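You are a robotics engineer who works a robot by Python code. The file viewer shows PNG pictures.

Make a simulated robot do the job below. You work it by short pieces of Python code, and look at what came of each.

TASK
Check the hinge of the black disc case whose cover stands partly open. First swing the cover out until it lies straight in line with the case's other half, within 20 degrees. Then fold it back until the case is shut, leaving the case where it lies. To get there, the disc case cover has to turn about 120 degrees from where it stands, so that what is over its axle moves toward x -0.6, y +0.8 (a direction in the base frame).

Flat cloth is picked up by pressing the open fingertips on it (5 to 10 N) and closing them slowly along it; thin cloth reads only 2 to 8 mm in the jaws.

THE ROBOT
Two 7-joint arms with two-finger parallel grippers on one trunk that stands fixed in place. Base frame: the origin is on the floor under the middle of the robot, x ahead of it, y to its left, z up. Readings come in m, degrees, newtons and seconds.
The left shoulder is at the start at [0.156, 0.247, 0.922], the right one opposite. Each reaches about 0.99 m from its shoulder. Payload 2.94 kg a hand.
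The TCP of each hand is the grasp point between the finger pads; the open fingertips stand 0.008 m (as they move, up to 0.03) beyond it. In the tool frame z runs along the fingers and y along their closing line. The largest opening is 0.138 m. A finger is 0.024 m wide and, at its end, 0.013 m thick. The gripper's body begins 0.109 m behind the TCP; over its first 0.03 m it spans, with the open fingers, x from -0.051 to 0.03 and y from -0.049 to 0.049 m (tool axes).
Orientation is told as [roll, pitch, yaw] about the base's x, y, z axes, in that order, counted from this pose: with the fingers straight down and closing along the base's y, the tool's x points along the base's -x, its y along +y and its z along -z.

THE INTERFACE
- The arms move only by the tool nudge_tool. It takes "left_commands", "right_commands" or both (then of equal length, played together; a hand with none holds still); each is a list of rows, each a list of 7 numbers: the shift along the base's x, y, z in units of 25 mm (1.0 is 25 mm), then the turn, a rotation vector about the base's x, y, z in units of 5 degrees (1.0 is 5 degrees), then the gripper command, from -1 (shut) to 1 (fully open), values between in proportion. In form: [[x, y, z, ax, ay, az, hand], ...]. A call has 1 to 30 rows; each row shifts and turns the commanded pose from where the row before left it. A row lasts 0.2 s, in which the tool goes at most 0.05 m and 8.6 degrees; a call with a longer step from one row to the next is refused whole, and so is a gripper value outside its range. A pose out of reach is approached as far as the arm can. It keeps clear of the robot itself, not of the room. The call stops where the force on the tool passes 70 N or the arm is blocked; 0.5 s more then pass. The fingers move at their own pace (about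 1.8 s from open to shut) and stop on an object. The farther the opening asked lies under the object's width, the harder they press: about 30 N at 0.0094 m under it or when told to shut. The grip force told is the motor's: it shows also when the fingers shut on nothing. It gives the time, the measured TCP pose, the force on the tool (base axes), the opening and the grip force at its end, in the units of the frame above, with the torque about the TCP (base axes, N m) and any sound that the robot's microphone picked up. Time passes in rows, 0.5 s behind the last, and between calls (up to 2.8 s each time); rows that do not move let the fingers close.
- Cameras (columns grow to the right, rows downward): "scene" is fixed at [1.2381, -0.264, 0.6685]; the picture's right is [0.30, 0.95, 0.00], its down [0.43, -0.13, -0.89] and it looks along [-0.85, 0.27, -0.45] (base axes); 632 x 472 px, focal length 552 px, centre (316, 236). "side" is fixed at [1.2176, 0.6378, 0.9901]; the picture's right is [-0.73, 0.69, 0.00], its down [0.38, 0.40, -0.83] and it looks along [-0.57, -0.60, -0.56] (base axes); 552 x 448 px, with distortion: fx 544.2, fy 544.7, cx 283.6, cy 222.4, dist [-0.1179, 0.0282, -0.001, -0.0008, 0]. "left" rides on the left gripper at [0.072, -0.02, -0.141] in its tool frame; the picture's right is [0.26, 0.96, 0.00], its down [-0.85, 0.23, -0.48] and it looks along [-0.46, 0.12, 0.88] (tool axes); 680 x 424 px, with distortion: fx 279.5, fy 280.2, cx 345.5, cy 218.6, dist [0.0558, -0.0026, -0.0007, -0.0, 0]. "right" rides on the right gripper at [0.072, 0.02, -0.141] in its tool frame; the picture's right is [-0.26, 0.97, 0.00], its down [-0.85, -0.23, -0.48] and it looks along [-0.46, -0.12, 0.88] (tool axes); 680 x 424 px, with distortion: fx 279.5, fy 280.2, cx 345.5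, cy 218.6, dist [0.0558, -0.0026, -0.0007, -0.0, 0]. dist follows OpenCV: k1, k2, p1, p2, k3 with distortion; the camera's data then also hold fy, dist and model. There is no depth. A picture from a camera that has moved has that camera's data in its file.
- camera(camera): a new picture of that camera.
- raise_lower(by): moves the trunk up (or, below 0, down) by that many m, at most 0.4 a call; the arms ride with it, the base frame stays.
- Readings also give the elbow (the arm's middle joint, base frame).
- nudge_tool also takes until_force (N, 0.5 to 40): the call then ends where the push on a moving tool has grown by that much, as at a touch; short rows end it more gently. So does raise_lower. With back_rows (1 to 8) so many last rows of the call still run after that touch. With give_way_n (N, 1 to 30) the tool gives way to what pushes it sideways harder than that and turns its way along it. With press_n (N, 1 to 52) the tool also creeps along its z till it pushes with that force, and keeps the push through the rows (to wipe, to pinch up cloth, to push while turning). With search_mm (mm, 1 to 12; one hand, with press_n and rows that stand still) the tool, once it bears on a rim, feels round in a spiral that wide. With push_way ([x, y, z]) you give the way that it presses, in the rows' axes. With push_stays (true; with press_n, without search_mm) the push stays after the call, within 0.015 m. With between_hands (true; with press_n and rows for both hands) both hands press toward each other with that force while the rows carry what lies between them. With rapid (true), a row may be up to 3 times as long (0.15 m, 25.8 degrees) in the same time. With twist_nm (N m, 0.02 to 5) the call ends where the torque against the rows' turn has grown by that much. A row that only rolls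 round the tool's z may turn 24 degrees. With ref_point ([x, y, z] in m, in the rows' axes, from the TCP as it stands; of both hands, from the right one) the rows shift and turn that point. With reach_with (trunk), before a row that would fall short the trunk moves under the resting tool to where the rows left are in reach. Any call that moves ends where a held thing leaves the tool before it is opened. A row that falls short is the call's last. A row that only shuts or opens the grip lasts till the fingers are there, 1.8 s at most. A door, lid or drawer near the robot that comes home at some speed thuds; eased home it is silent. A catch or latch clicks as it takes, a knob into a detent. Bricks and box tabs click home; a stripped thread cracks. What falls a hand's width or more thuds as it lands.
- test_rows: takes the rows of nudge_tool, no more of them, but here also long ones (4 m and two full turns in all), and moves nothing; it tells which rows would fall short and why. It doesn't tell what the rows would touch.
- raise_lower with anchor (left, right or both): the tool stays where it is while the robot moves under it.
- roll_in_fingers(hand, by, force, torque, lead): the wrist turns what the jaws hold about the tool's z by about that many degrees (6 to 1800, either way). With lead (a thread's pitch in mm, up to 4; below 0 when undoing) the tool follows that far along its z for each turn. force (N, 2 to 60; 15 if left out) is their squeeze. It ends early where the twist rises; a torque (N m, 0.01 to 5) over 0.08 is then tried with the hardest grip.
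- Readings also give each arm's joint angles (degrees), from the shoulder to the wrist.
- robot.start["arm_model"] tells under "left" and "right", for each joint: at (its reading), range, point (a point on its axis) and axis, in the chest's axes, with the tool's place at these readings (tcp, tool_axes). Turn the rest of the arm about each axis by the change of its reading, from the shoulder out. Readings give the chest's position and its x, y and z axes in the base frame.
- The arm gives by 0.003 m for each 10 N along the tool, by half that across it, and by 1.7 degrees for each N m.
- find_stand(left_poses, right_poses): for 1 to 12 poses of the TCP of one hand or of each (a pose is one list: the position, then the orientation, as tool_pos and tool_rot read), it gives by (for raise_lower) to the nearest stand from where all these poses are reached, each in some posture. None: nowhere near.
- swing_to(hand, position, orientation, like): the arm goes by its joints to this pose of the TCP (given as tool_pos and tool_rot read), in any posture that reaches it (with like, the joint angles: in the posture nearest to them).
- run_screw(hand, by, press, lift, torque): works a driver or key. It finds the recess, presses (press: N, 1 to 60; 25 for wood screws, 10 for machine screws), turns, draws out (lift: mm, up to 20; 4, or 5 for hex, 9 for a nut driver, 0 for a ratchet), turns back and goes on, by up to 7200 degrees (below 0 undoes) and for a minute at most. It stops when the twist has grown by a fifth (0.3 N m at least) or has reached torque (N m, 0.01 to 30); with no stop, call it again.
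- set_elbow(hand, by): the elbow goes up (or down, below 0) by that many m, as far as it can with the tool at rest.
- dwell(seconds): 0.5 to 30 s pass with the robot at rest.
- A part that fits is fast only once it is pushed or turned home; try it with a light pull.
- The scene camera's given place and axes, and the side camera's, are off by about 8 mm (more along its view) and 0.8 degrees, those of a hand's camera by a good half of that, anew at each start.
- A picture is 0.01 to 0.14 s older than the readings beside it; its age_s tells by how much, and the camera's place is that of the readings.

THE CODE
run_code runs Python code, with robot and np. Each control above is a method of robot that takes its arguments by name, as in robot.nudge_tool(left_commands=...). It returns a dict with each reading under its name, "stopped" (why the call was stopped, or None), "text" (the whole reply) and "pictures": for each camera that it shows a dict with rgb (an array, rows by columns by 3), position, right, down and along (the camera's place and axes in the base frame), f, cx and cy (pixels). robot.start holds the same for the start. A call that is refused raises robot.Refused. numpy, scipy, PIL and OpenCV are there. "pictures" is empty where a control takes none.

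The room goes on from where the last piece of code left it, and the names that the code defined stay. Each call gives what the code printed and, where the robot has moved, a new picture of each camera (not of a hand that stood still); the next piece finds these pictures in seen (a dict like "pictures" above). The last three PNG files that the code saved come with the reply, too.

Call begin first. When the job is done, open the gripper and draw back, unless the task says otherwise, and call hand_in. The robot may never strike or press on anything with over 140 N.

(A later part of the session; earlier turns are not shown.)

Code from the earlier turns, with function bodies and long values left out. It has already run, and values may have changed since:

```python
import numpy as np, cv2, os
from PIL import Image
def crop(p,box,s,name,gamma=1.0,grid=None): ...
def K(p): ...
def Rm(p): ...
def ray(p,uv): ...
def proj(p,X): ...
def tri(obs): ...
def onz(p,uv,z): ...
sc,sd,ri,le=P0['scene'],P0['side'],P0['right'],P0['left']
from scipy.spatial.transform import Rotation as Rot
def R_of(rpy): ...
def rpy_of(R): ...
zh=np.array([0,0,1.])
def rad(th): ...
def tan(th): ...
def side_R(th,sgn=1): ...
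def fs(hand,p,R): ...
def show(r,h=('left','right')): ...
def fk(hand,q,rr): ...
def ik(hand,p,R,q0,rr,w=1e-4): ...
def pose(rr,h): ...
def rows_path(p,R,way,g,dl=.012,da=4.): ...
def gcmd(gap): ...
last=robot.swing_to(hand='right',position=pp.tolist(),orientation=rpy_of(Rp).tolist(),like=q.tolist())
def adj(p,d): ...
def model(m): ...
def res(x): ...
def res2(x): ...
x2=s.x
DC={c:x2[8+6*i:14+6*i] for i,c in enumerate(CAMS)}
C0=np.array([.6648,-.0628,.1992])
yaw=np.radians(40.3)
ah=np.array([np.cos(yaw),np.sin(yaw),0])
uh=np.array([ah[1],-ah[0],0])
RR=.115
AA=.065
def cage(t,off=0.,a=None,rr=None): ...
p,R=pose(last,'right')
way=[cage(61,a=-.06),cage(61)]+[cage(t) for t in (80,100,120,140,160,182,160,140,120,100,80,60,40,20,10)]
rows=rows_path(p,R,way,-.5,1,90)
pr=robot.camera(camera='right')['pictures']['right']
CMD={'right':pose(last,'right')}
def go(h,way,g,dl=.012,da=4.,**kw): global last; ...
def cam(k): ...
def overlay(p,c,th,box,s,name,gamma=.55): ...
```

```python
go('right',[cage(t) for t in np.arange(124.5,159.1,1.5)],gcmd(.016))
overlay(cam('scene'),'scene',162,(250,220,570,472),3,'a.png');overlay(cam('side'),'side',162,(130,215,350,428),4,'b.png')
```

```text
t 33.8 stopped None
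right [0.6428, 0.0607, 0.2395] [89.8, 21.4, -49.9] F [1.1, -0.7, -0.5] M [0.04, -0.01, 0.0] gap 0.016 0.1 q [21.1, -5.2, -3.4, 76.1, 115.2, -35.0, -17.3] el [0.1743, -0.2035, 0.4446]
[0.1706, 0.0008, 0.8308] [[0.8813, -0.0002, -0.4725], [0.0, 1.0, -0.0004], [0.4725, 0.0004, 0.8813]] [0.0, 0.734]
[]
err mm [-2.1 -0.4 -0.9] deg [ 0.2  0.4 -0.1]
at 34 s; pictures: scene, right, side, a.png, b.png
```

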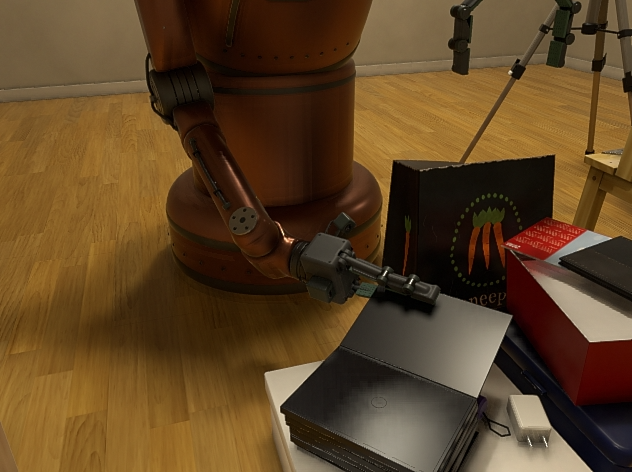

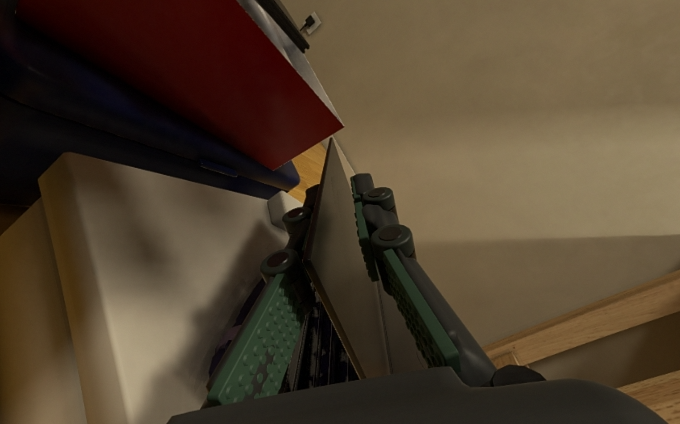

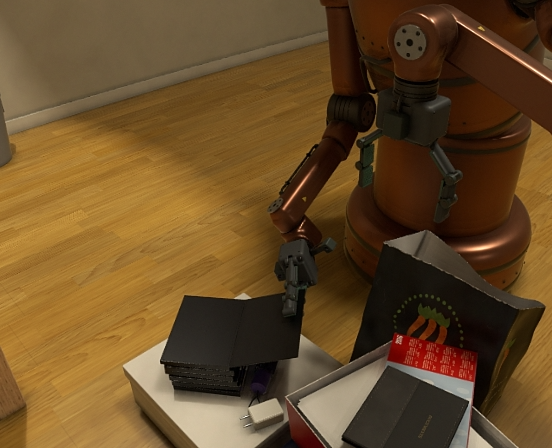

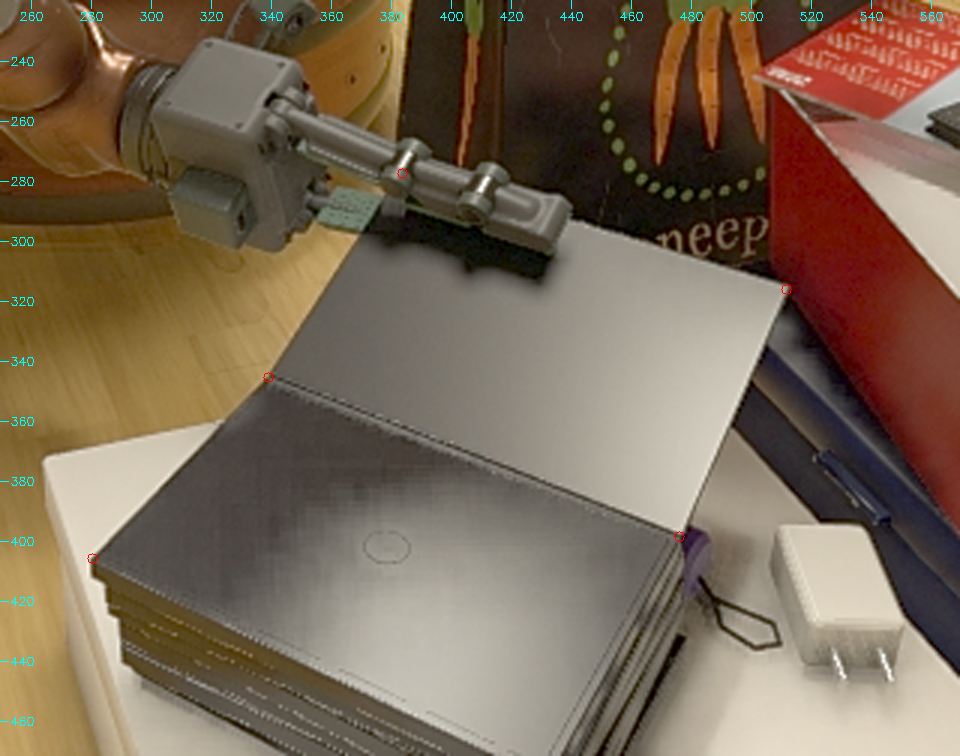

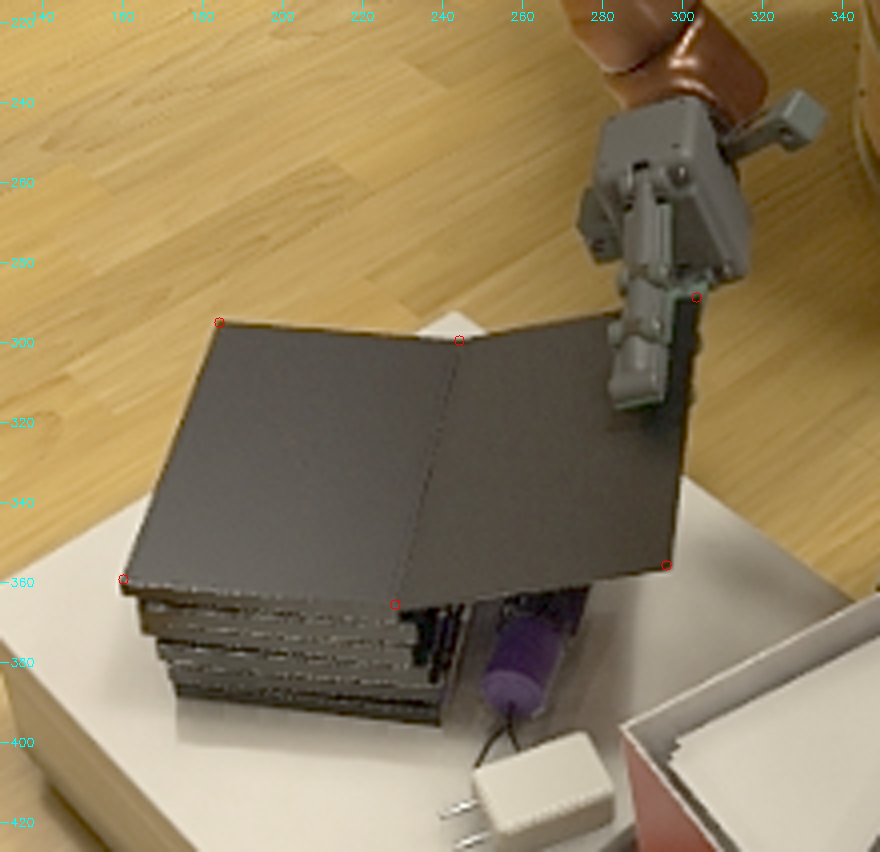

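```python
go('right',[cage(t) for t in np.arange(160,176.1,1)],gcmd(.016))
last=robot.dwell(seconds=2);show(last,('right',))
overlay(cam('scene'),'scene',180,(250,220,570,472),3,'a.png');overlay(cam('side'),'side',180,(130,215,350,428),4,'b.png')
```

```text
t 37.6 stopped None
right [0.6399, 0.0683, 0.2095] [89.9, 4.4, -49.7] F [0.6, 0.9, -0.2] M [-0.04, 0.04, 0.0] gap 0.016 0.1 q [24.5, -7.6, 2.3, 66.2, 117.4, -41.1, -41.8] el [0.1897, -0.1877, 0.4465]
[0.1708, 0.0008, 0.8304] [[0.881, -0.0002, -0.473], [0.0, 1.0, -0.0004], [0.473, 0.0004, 0.881]] [0.0, 0.734]
[]
err mm [-0.3  1.6  2.3] deg [0.2 0.3 0. ]
t 39.6 stopped None
right [0.6399, 0.0686, 0.2093] [89.9, 4.4, -49.7] F [0.9, 0.1, 0.7] M [0.0, 0.02, 0.01] gap 0.016 0.1 q [24.6, -7.7, 2.3, 66.1, 117.4, -41.1, -41.9] el [0.1897, -0.1877, 0.4465]
[0.1708, 0.0008, 0.8304] [[0.881, -0.0002, -0.473], [0.0, 1.0, -0.0004], [0.473, 0.0003, 0.881]] [0.0, 0.734]
at 40 s; pictures: scene, right, side, a.png, b.png
```

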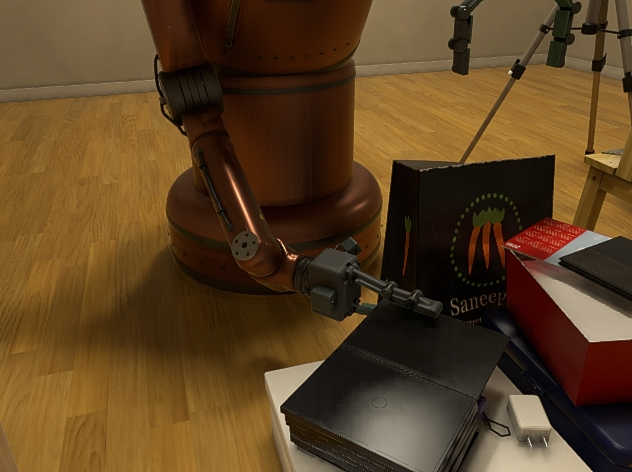

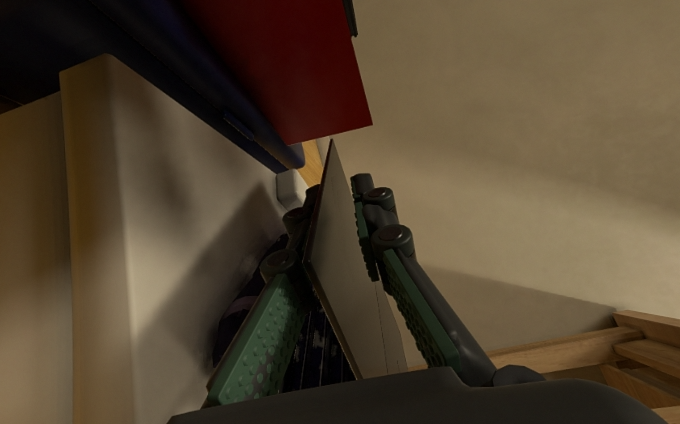

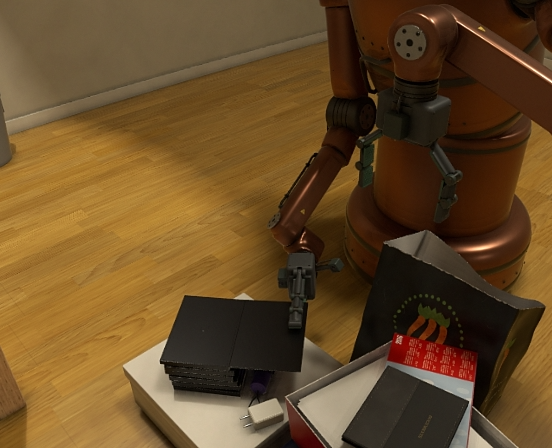

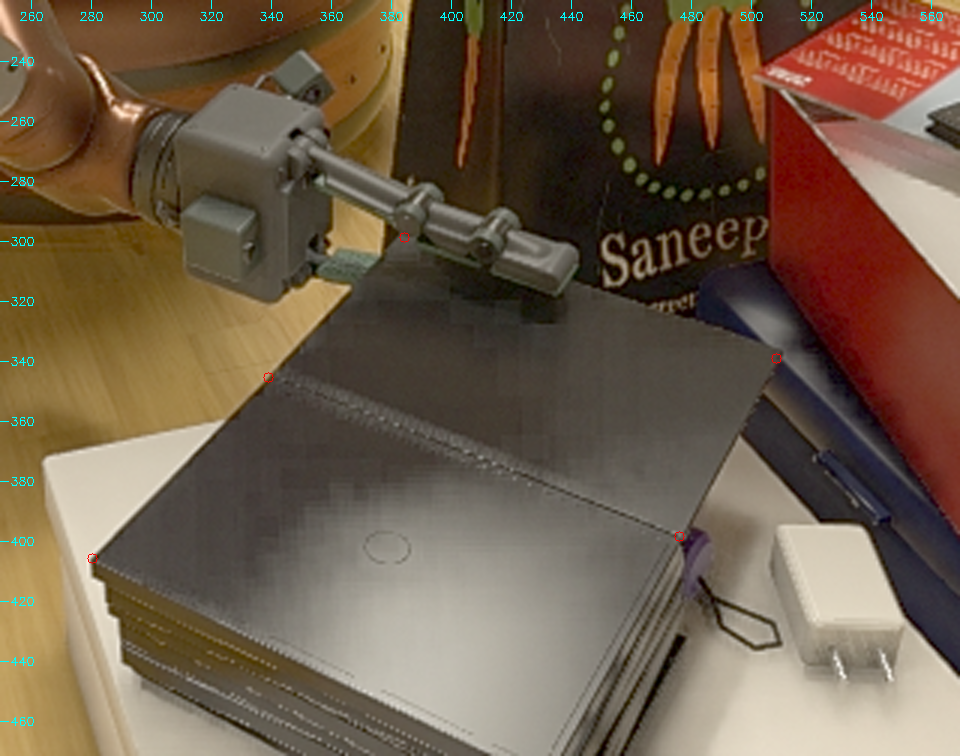

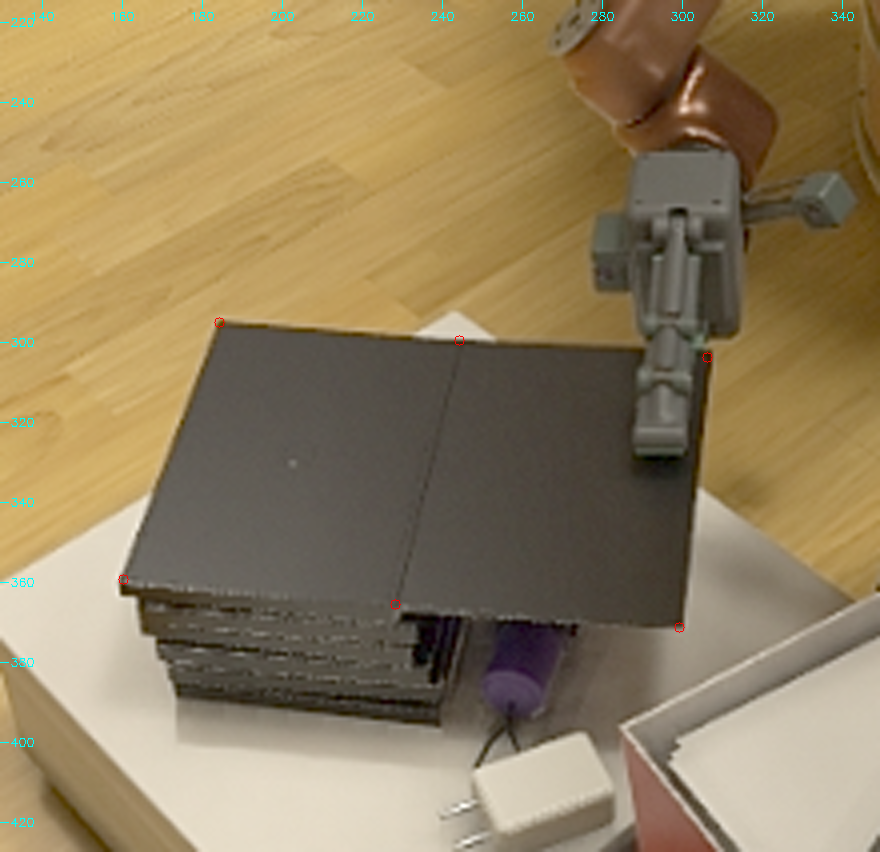

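```python
go('right',[cage(t) for t in np.arange(174.5,129,-1.6)],gcmd(.016))
overlay(cam('scene'),'scene',133,(250,220,570,472),3,'a.png');overlay(cam('side'),'side',133,(130,215,350,428),4,'b.png')
```

```text
t 45.9 stopped None
right [0.6661, 0.0359, 0.2867] [89.7, 50.4, -50.0] F [0.5, 0.2, -0.6] M [0.03, 0.01, 0.01] gap 0.016 0.8 q [22.4, 8.6, -16.4, 86.5, 127.1, -20.9, 16.0] el [0.1855, -0.2844, 0.4424]
[0.1708, 0.0008, 0.8303] [[0.881, -0.0001, -0.4731], [0.0, 1.0, -0.0003], [0.4731, 0.0003, 0.881]] [0.0, 0.734]
[]
err mm [-0.8  0.6 -1. ] deg [-0.   0.2 -0.1]
at 46 s; pictures: scene, right, side, a.png, b.png
```

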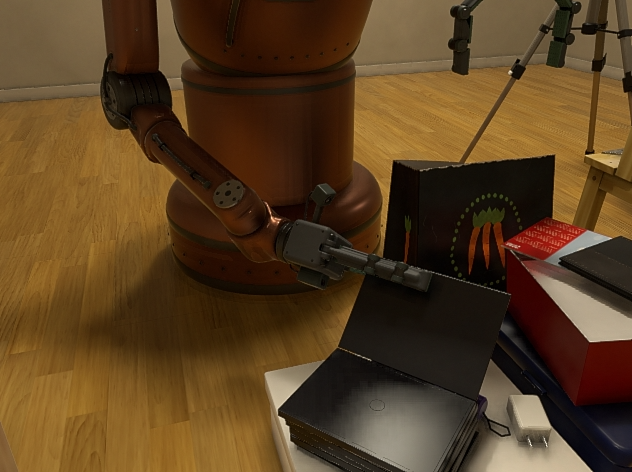

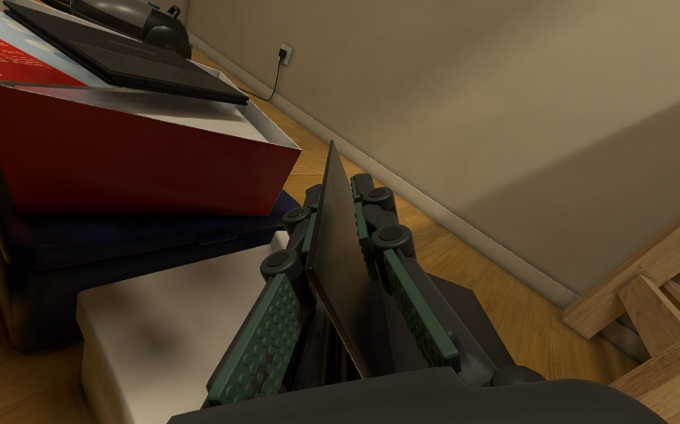

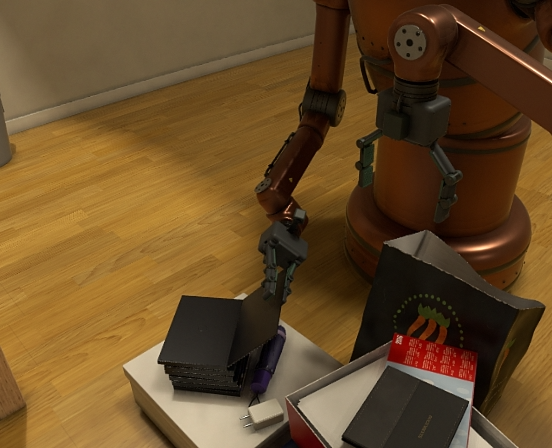

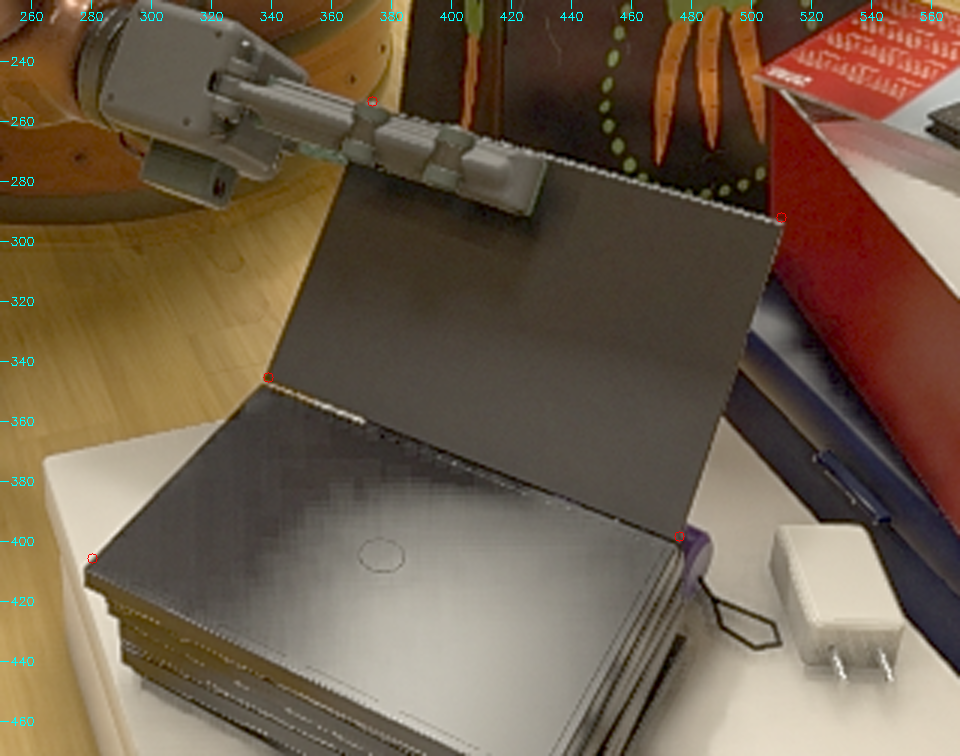

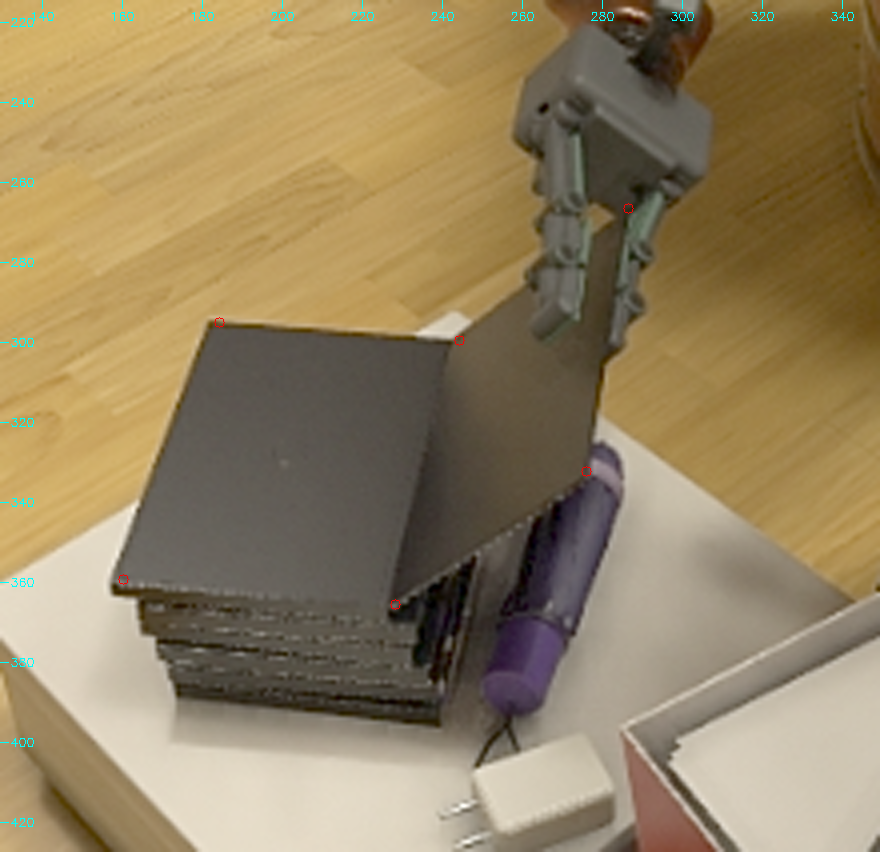

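```python
def track(p0,p1,uv,h=7,w=12,s=8):
    g=lambda p:cv2.resize(np.sqrt(p['rgb'].astype(np.float32).mean(2)),None,fx=s,fy=s,interpolation=cv2.INTER_CUBIC)
    a,b=g(p0),g(p1);u,v=int(uv[0]),int(uv[1])
    T=a[(v-h)*s:(v+h)*s,(u-h)*s:(u+h)*s];Wn=b[(v-h-w)*s:(v+h+w)*s,(u-h-w)*s:(u+h+w)*s]
    m=cv2.matchTemplate(Wn,T,cv2.TM_CCOEFF_NORMED);_,mx,_,l=cv2.minMaxLoc(m)
    return np.array(l)/s-w,mx
def shift():
    a,b=cam('scene'),cam('side');out=[]
    for c,p0,p1,k,uv in (('side',sd,b,'E',(184.5,294.5)),('side',sd,b,'F',(160,360)),('scene',sc,a,'E',(280,406))):
        d,mx=track(p0,p1,uv,h=5);q=adj(p0,DC[c]);dd=onz(q,np.array(uv)+d,C0[2])-onz(q,uv,C0[2])
        print(c,k,d,round(mx,2),'du,da mm',round(dd@uh*1e3,1),round(dd@ah*1e3,1))
    return a,b
shift()
go('right',[cage(t,rr=.115+(130-t)*.0002) for t in np.arange(128.5,114.9,-.75)],gcmd(.016))
a,b=shift()
overlay(a,'scene',120,(250,220,570,472),3,'a.png');overlay(b,'side',120,(130,215,350,428),4,'b.png')
```

```text
side E [-2.25  0.  ] 0.99 du,da mm 4.9 0.5
side F [-2.625  0.   ] 0.98 du,da mm 5.0 0.6
scene E [-2.    2.75] 0.96 du,da mm 4.8 0.7
t 50.1 stopped None
right [0.6825, 0.0169, 0.3075] [90.1, 65.1, -49.6] F [0.4, -0.1, -0.1] M [-0.02, 0.0, -0.02] gap 0.016 0.3 q [24.5, 14.5, -19.2, 88.9, 133.2, -17.3, 30.9] el [0.2041, -0.3164, 0.4502]
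[0.1708, 0.0007, 0.8304] [[0.881, -0.0001, -0.4731], [0.0, 1.0, -0.0002], [0.4731, 0.0002, 0.881]] [0.0, 0.734]
[]
err mm [ 0.4 -0.4  1.4] deg [0.1 0.  0. ]
side E [-2.75  0.  ] 0.99 du,da mm 6.0 0.7
side F [-3.25  -0.125] 0.99 du,da mm 6.3 0.4
scene E [-2.625  3.5  ] 0.94 du,da mm 6.1 0.8
at 50 s; pictures: scene, right, side, a.png, b.png
```

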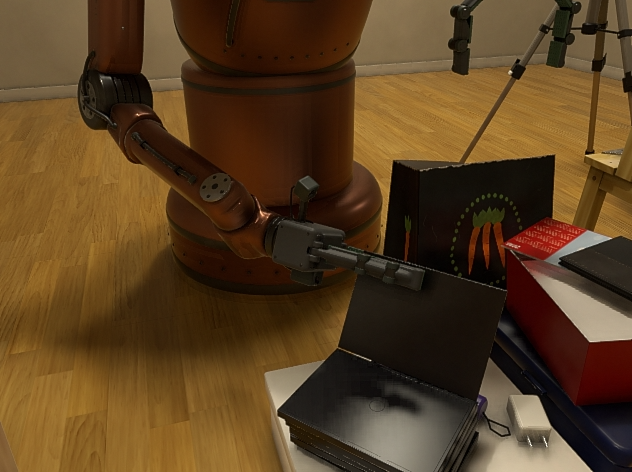

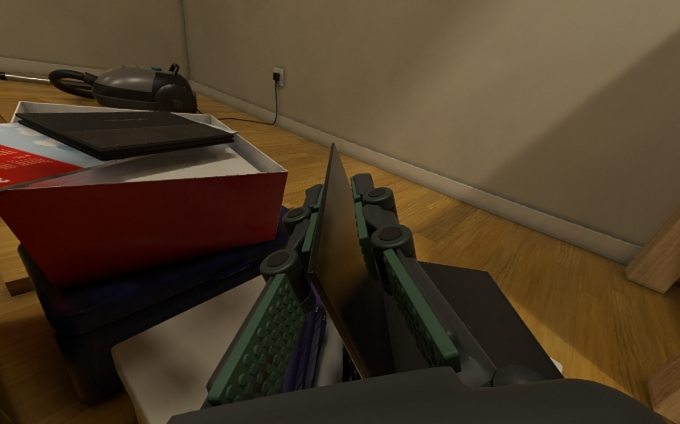

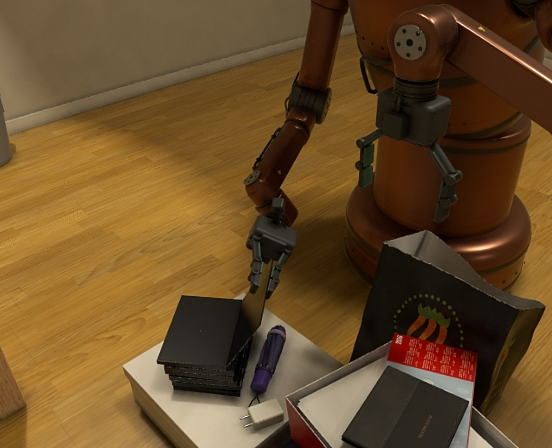

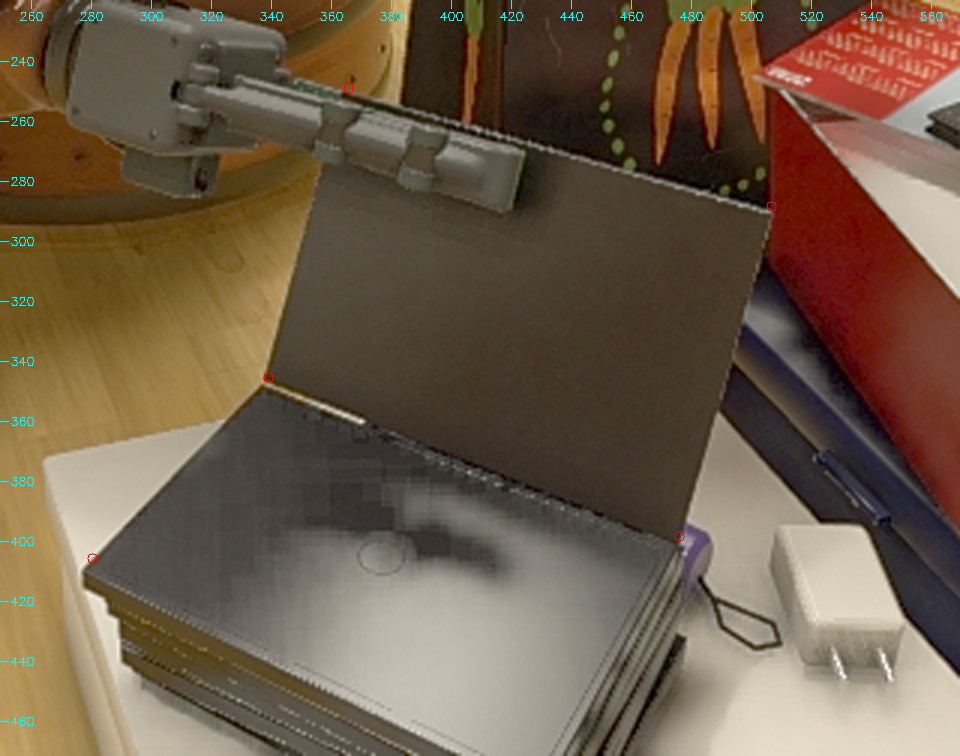

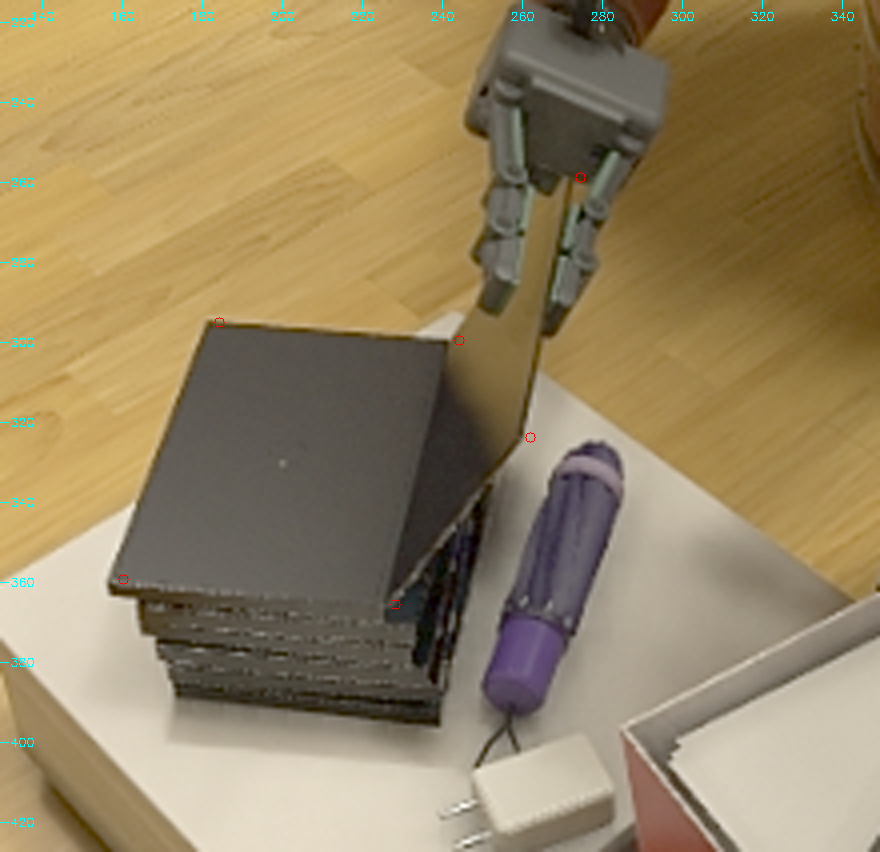

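```python
C00=C0.copy();C0=C00+.0062*uh+.0006*ah
p,R=CMD['right'];d=p-C0;tcur=np.degrees(np.arctan2(d@zh,d@uh));rcur=np.hypot(d@zh,d@uh);print(tcur,rcur)
ts=np.arange(tcur-1,89,-1.)
go('right',[cage(t,rr=rcur-(tcur-t)*.0001) for t in ts],gcmd(.016))
a,b=shift()
x2[:3]+=.0062*uh+.0006*ah
overlay(a,'scene',92,(250,220,570,472),3,'a.png');overlay(b,'side',92,(130,215,350,428),4,'b.png')
```

```text
117.66720256282204 0.12075104571215516
t 56.2 stopped None
right [0.7179, -0.0256, 0.3172] [-91.1, 89.2, 129.3] F [0.0, 0.0, 0.4] M [-0.03, 0.05, -0.03] gap 0.016 0.1 q [28.7, 21.2, -19.5, 86.8, 141.2, -17.7, 56.3] el [0.2423, -0.355, 0.4593]
[0.1706, 0.0007, 0.8307] [[0.8813, -0.0001, -0.4726], [0.0, 1.0, -0.0002], [0.4726, 0.0002, 0.8813]] [0.0, 0.734]
[]
err mm [-1.4  0.   0.1] deg [0.4 0.3 0.1]
side E [-2.875  0.   ] 0.99 du,da mm 6.3 0.7
side F [-3.5   -0.125] 0.99 du,da mm 6.8 0.5
scene E [-2.875  3.625] 0.96 du,da mm 6.4 0.6
at 56 s; pictures: scene, right, side, a.png, b.png
```

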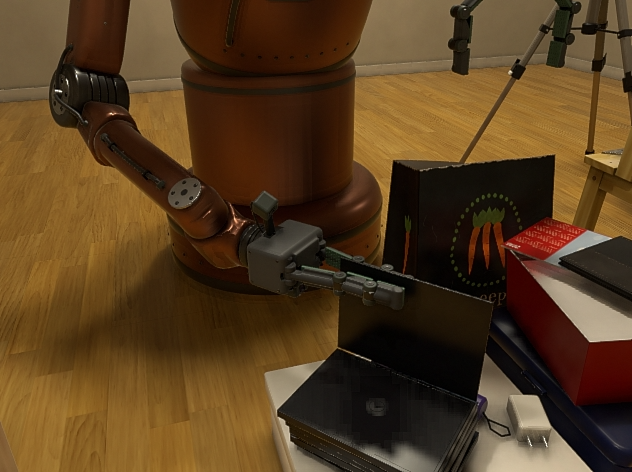

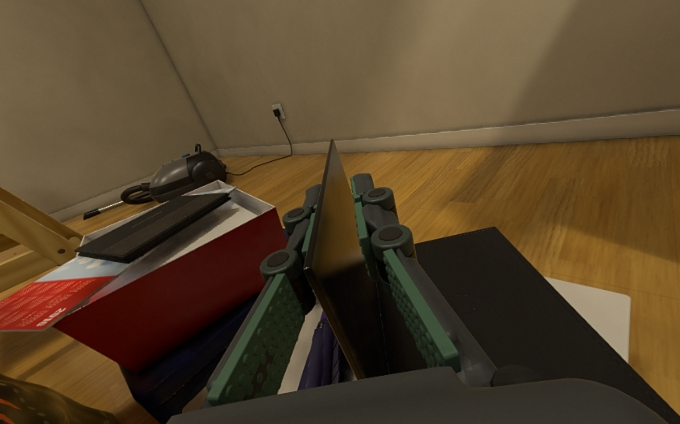

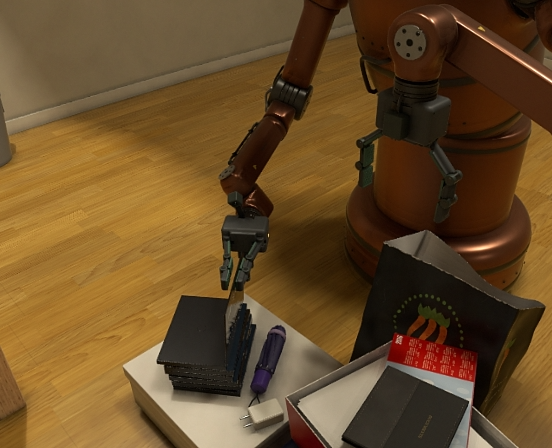

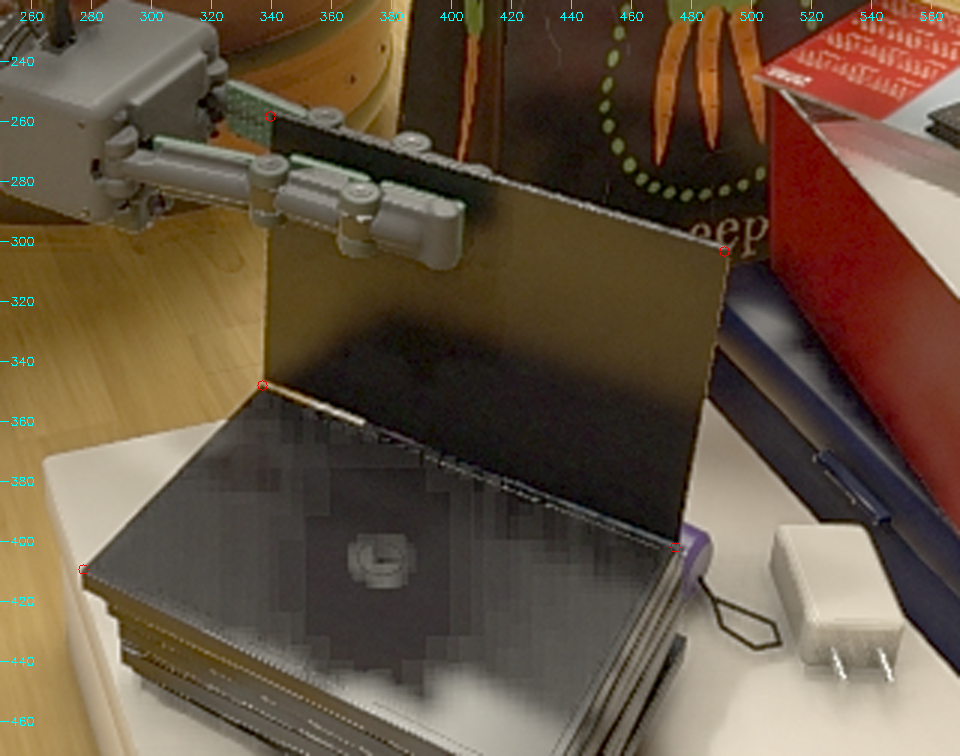

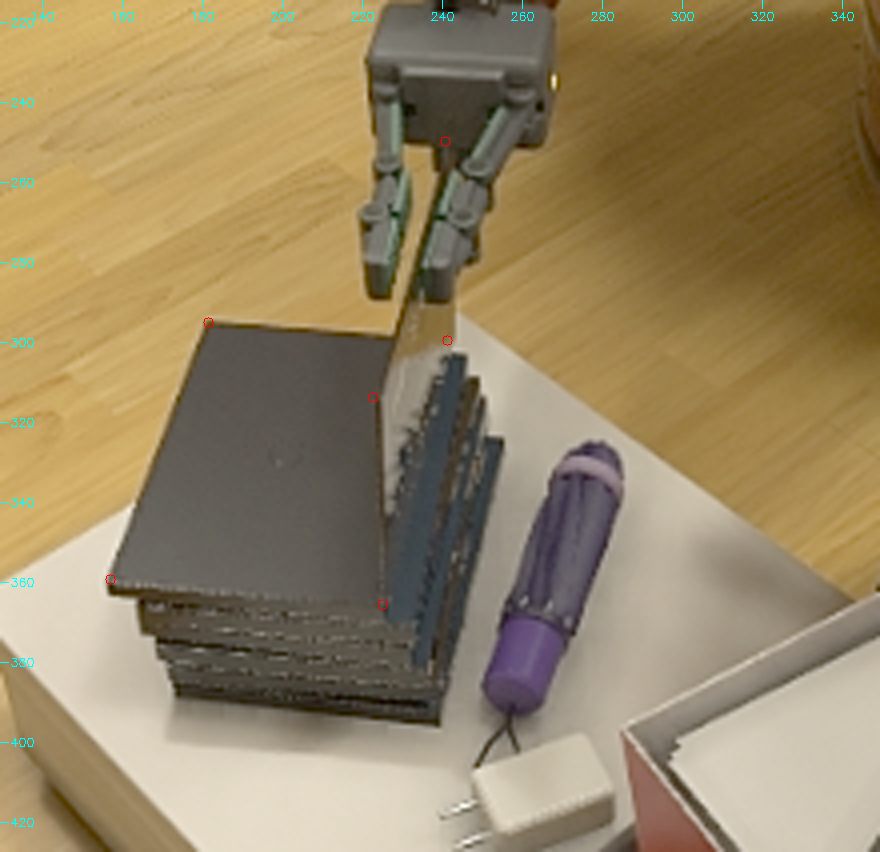

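```python
rc=.118
go('right',[cage(t,rr=rc) for t in np.arange(88.5,69.9,-1.)],gcmd(.016))
go('right',[cage(73.3,rr=rc),cage(73.3,rr=.122,a=-.002)],gcmd(.016),dl=.004,da=1.5)
a,b=shift()
overlay(a,'scene',73,(230,220,550,472),3,'a.png');overlay(b,'side',73,(130,215,350,428),4,'b.png')
```

```text
t 60.5 stopped None
right [0.7438, -0.0549, 0.3095] [-89.0, 70.3, 131.6] F [0.1, 0.2, -0.3] M [0.02, 0.0, 0.0] gap 0.016 0.0 q [30.6, 23.0, -17.3, 83.6, 140.9, -21.0, 77.5] el [0.2528, -0.3651, 0.4657]
[0.178, -0.0008, 0.8293] [[0.877, -0.0001, -0.4806], [0.0, 1.0, -0.0002], [0.4806, 0.0002, 0.877]] [0.0, 0.734]
[]
err mm [-0.5  0.2 -0.9] deg [-0.1  0.4  0.4]
t 64.7 stopped None
right [0.689, -0.0957, 0.3146] [-89.6, 73.1, 130.5] F [0.0, 0.3, -0.2] M [0.05, -0.01, 0.0] gap 0.016 0.0 q [22.0, 25.7, -14.5, 91.1, 140.4, -22.7, 75.7] el [0.1993, -0.3918, 0.4685]
[0.1701, -0.0001, 0.8301] [[0.8812, 0.0, -0.4728], [0.0, 1.0, -0.0001], [0.4728, 0.0001, 0.8812]] [0.0, 0.734]
[]
err mm [-1.4 -0.5 -1.5] deg [ 0.1  0.2 -0.2]
side E [-3.  0.] 0.99 du,da mm 6.6 0.7
side F [-3.5   -0.125] 0.99 du,da mm 6.8 0.5
scene E [-3.    3.75] 0.95 du,da mm 6.7 0.6
at 65 s; pictures: scene, right, side, a.png, b.png
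```

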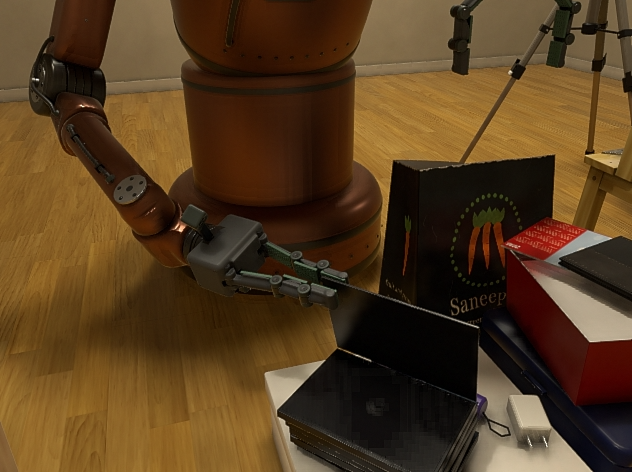

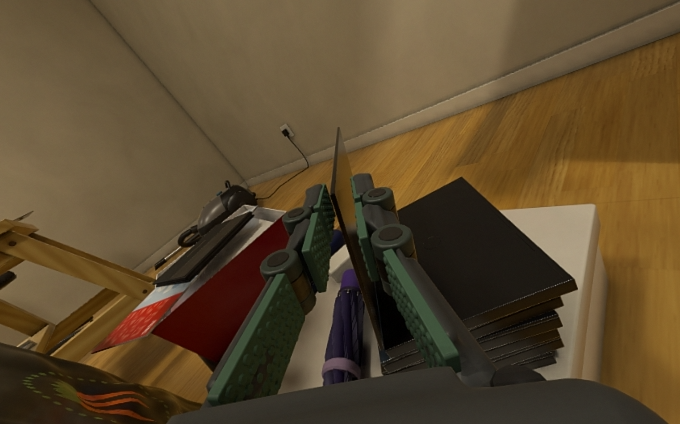

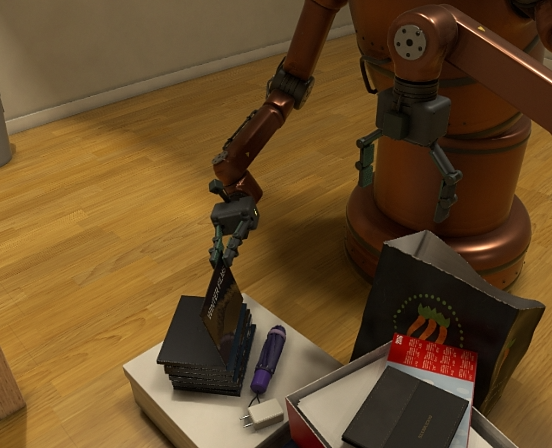

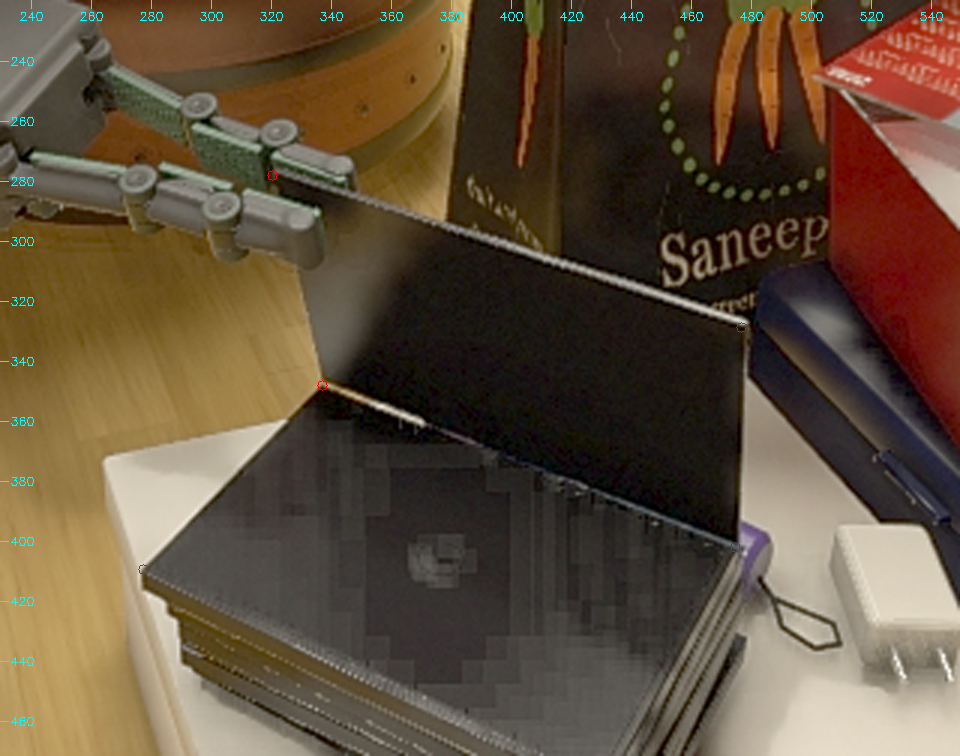

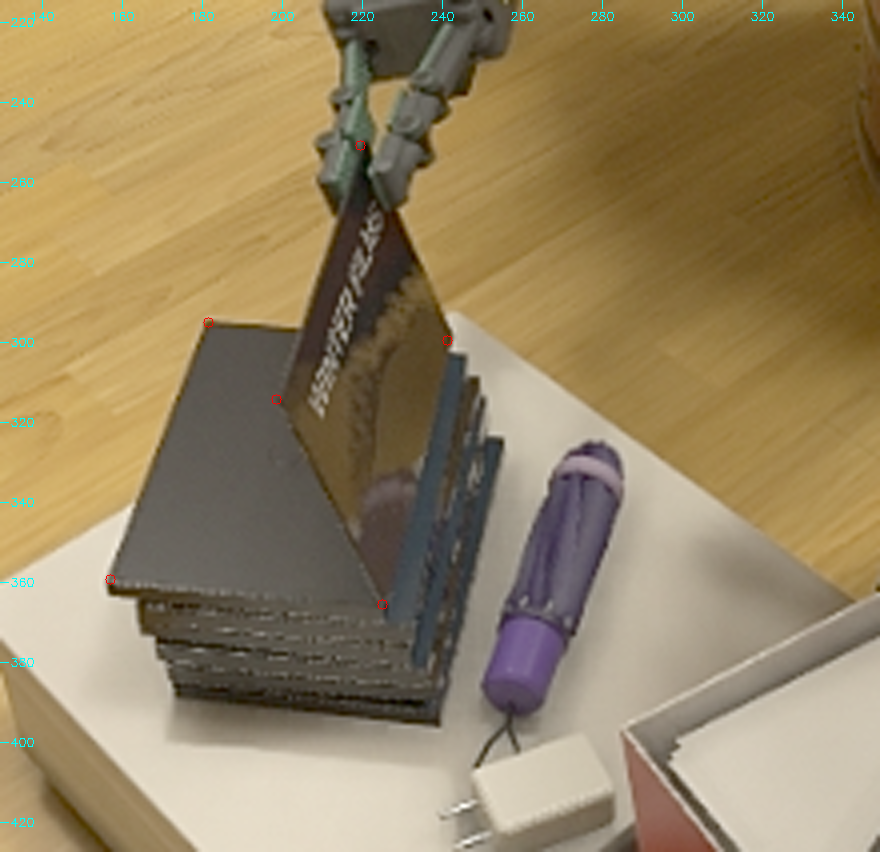

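```python
C0=C00+.0066*uh+.0006*ah;AA=-.001
go('right',[cage(73.3,rr=.126),cage(73.3,rr=.131)]+[cage(t,rr=.131) for t in np.arange(72,44.9,-1.)],gcmd(.016))
a,b=shift()
overlay(a,'scene',42,(200,250,520,472),4,'a.png');crop(cam('right'),(260,100,600,400),3,'b.png',.55,20)
def padpose(u,z,roll,g,a=None):
    return (C0+u*uh+z*zh+(AA if a is None else a)*ah+g/2*tan(roll),side_R(roll))
p,R=CMD['right']
print(robot.test_rows(right_commands=rows_path(p,R,[padpose(.11,.07,45,.04),padpose(.133,.025,45,.04),padpose(.16,.0,45,.04)],-.5,.03,90))['text'])
```

```text
t 71.0 stopped None
right [0.7282, -0.1385, 0.2924] [-89.9, 44.9, 130.6] F [0.3, 0.1, -0.5] M [-0.03, 0.01, -0.01] gap 0.016 0.2 q [26.9, 25.3, -9.4, 79.6, 139.9, -31.9, 104.5] el [0.2354, -0.3853, 0.4674]
[0.1705, -0.0001, 0.8296] [[0.8808, 0.0, -0.4736], [0.0, 1.0, -0.0001], [0.4736, 0.0, 0.8808]] [0.0, 0.734]
[]
err mm [-0.5  0.2  0.6] deg [0.  0.1 0.2]
side E [-5.    1.75] 0.61 du,da mm 9.5 6.8
side F [-3.5   -0.125] 0.98 du,da mm 6.8 0.5
scene E [-2.75   3.375] 0.93 du,da mm 6.0 0.5
every row is in reach
at 71 s; pictures: scene, right, side, a.png, b.png
```

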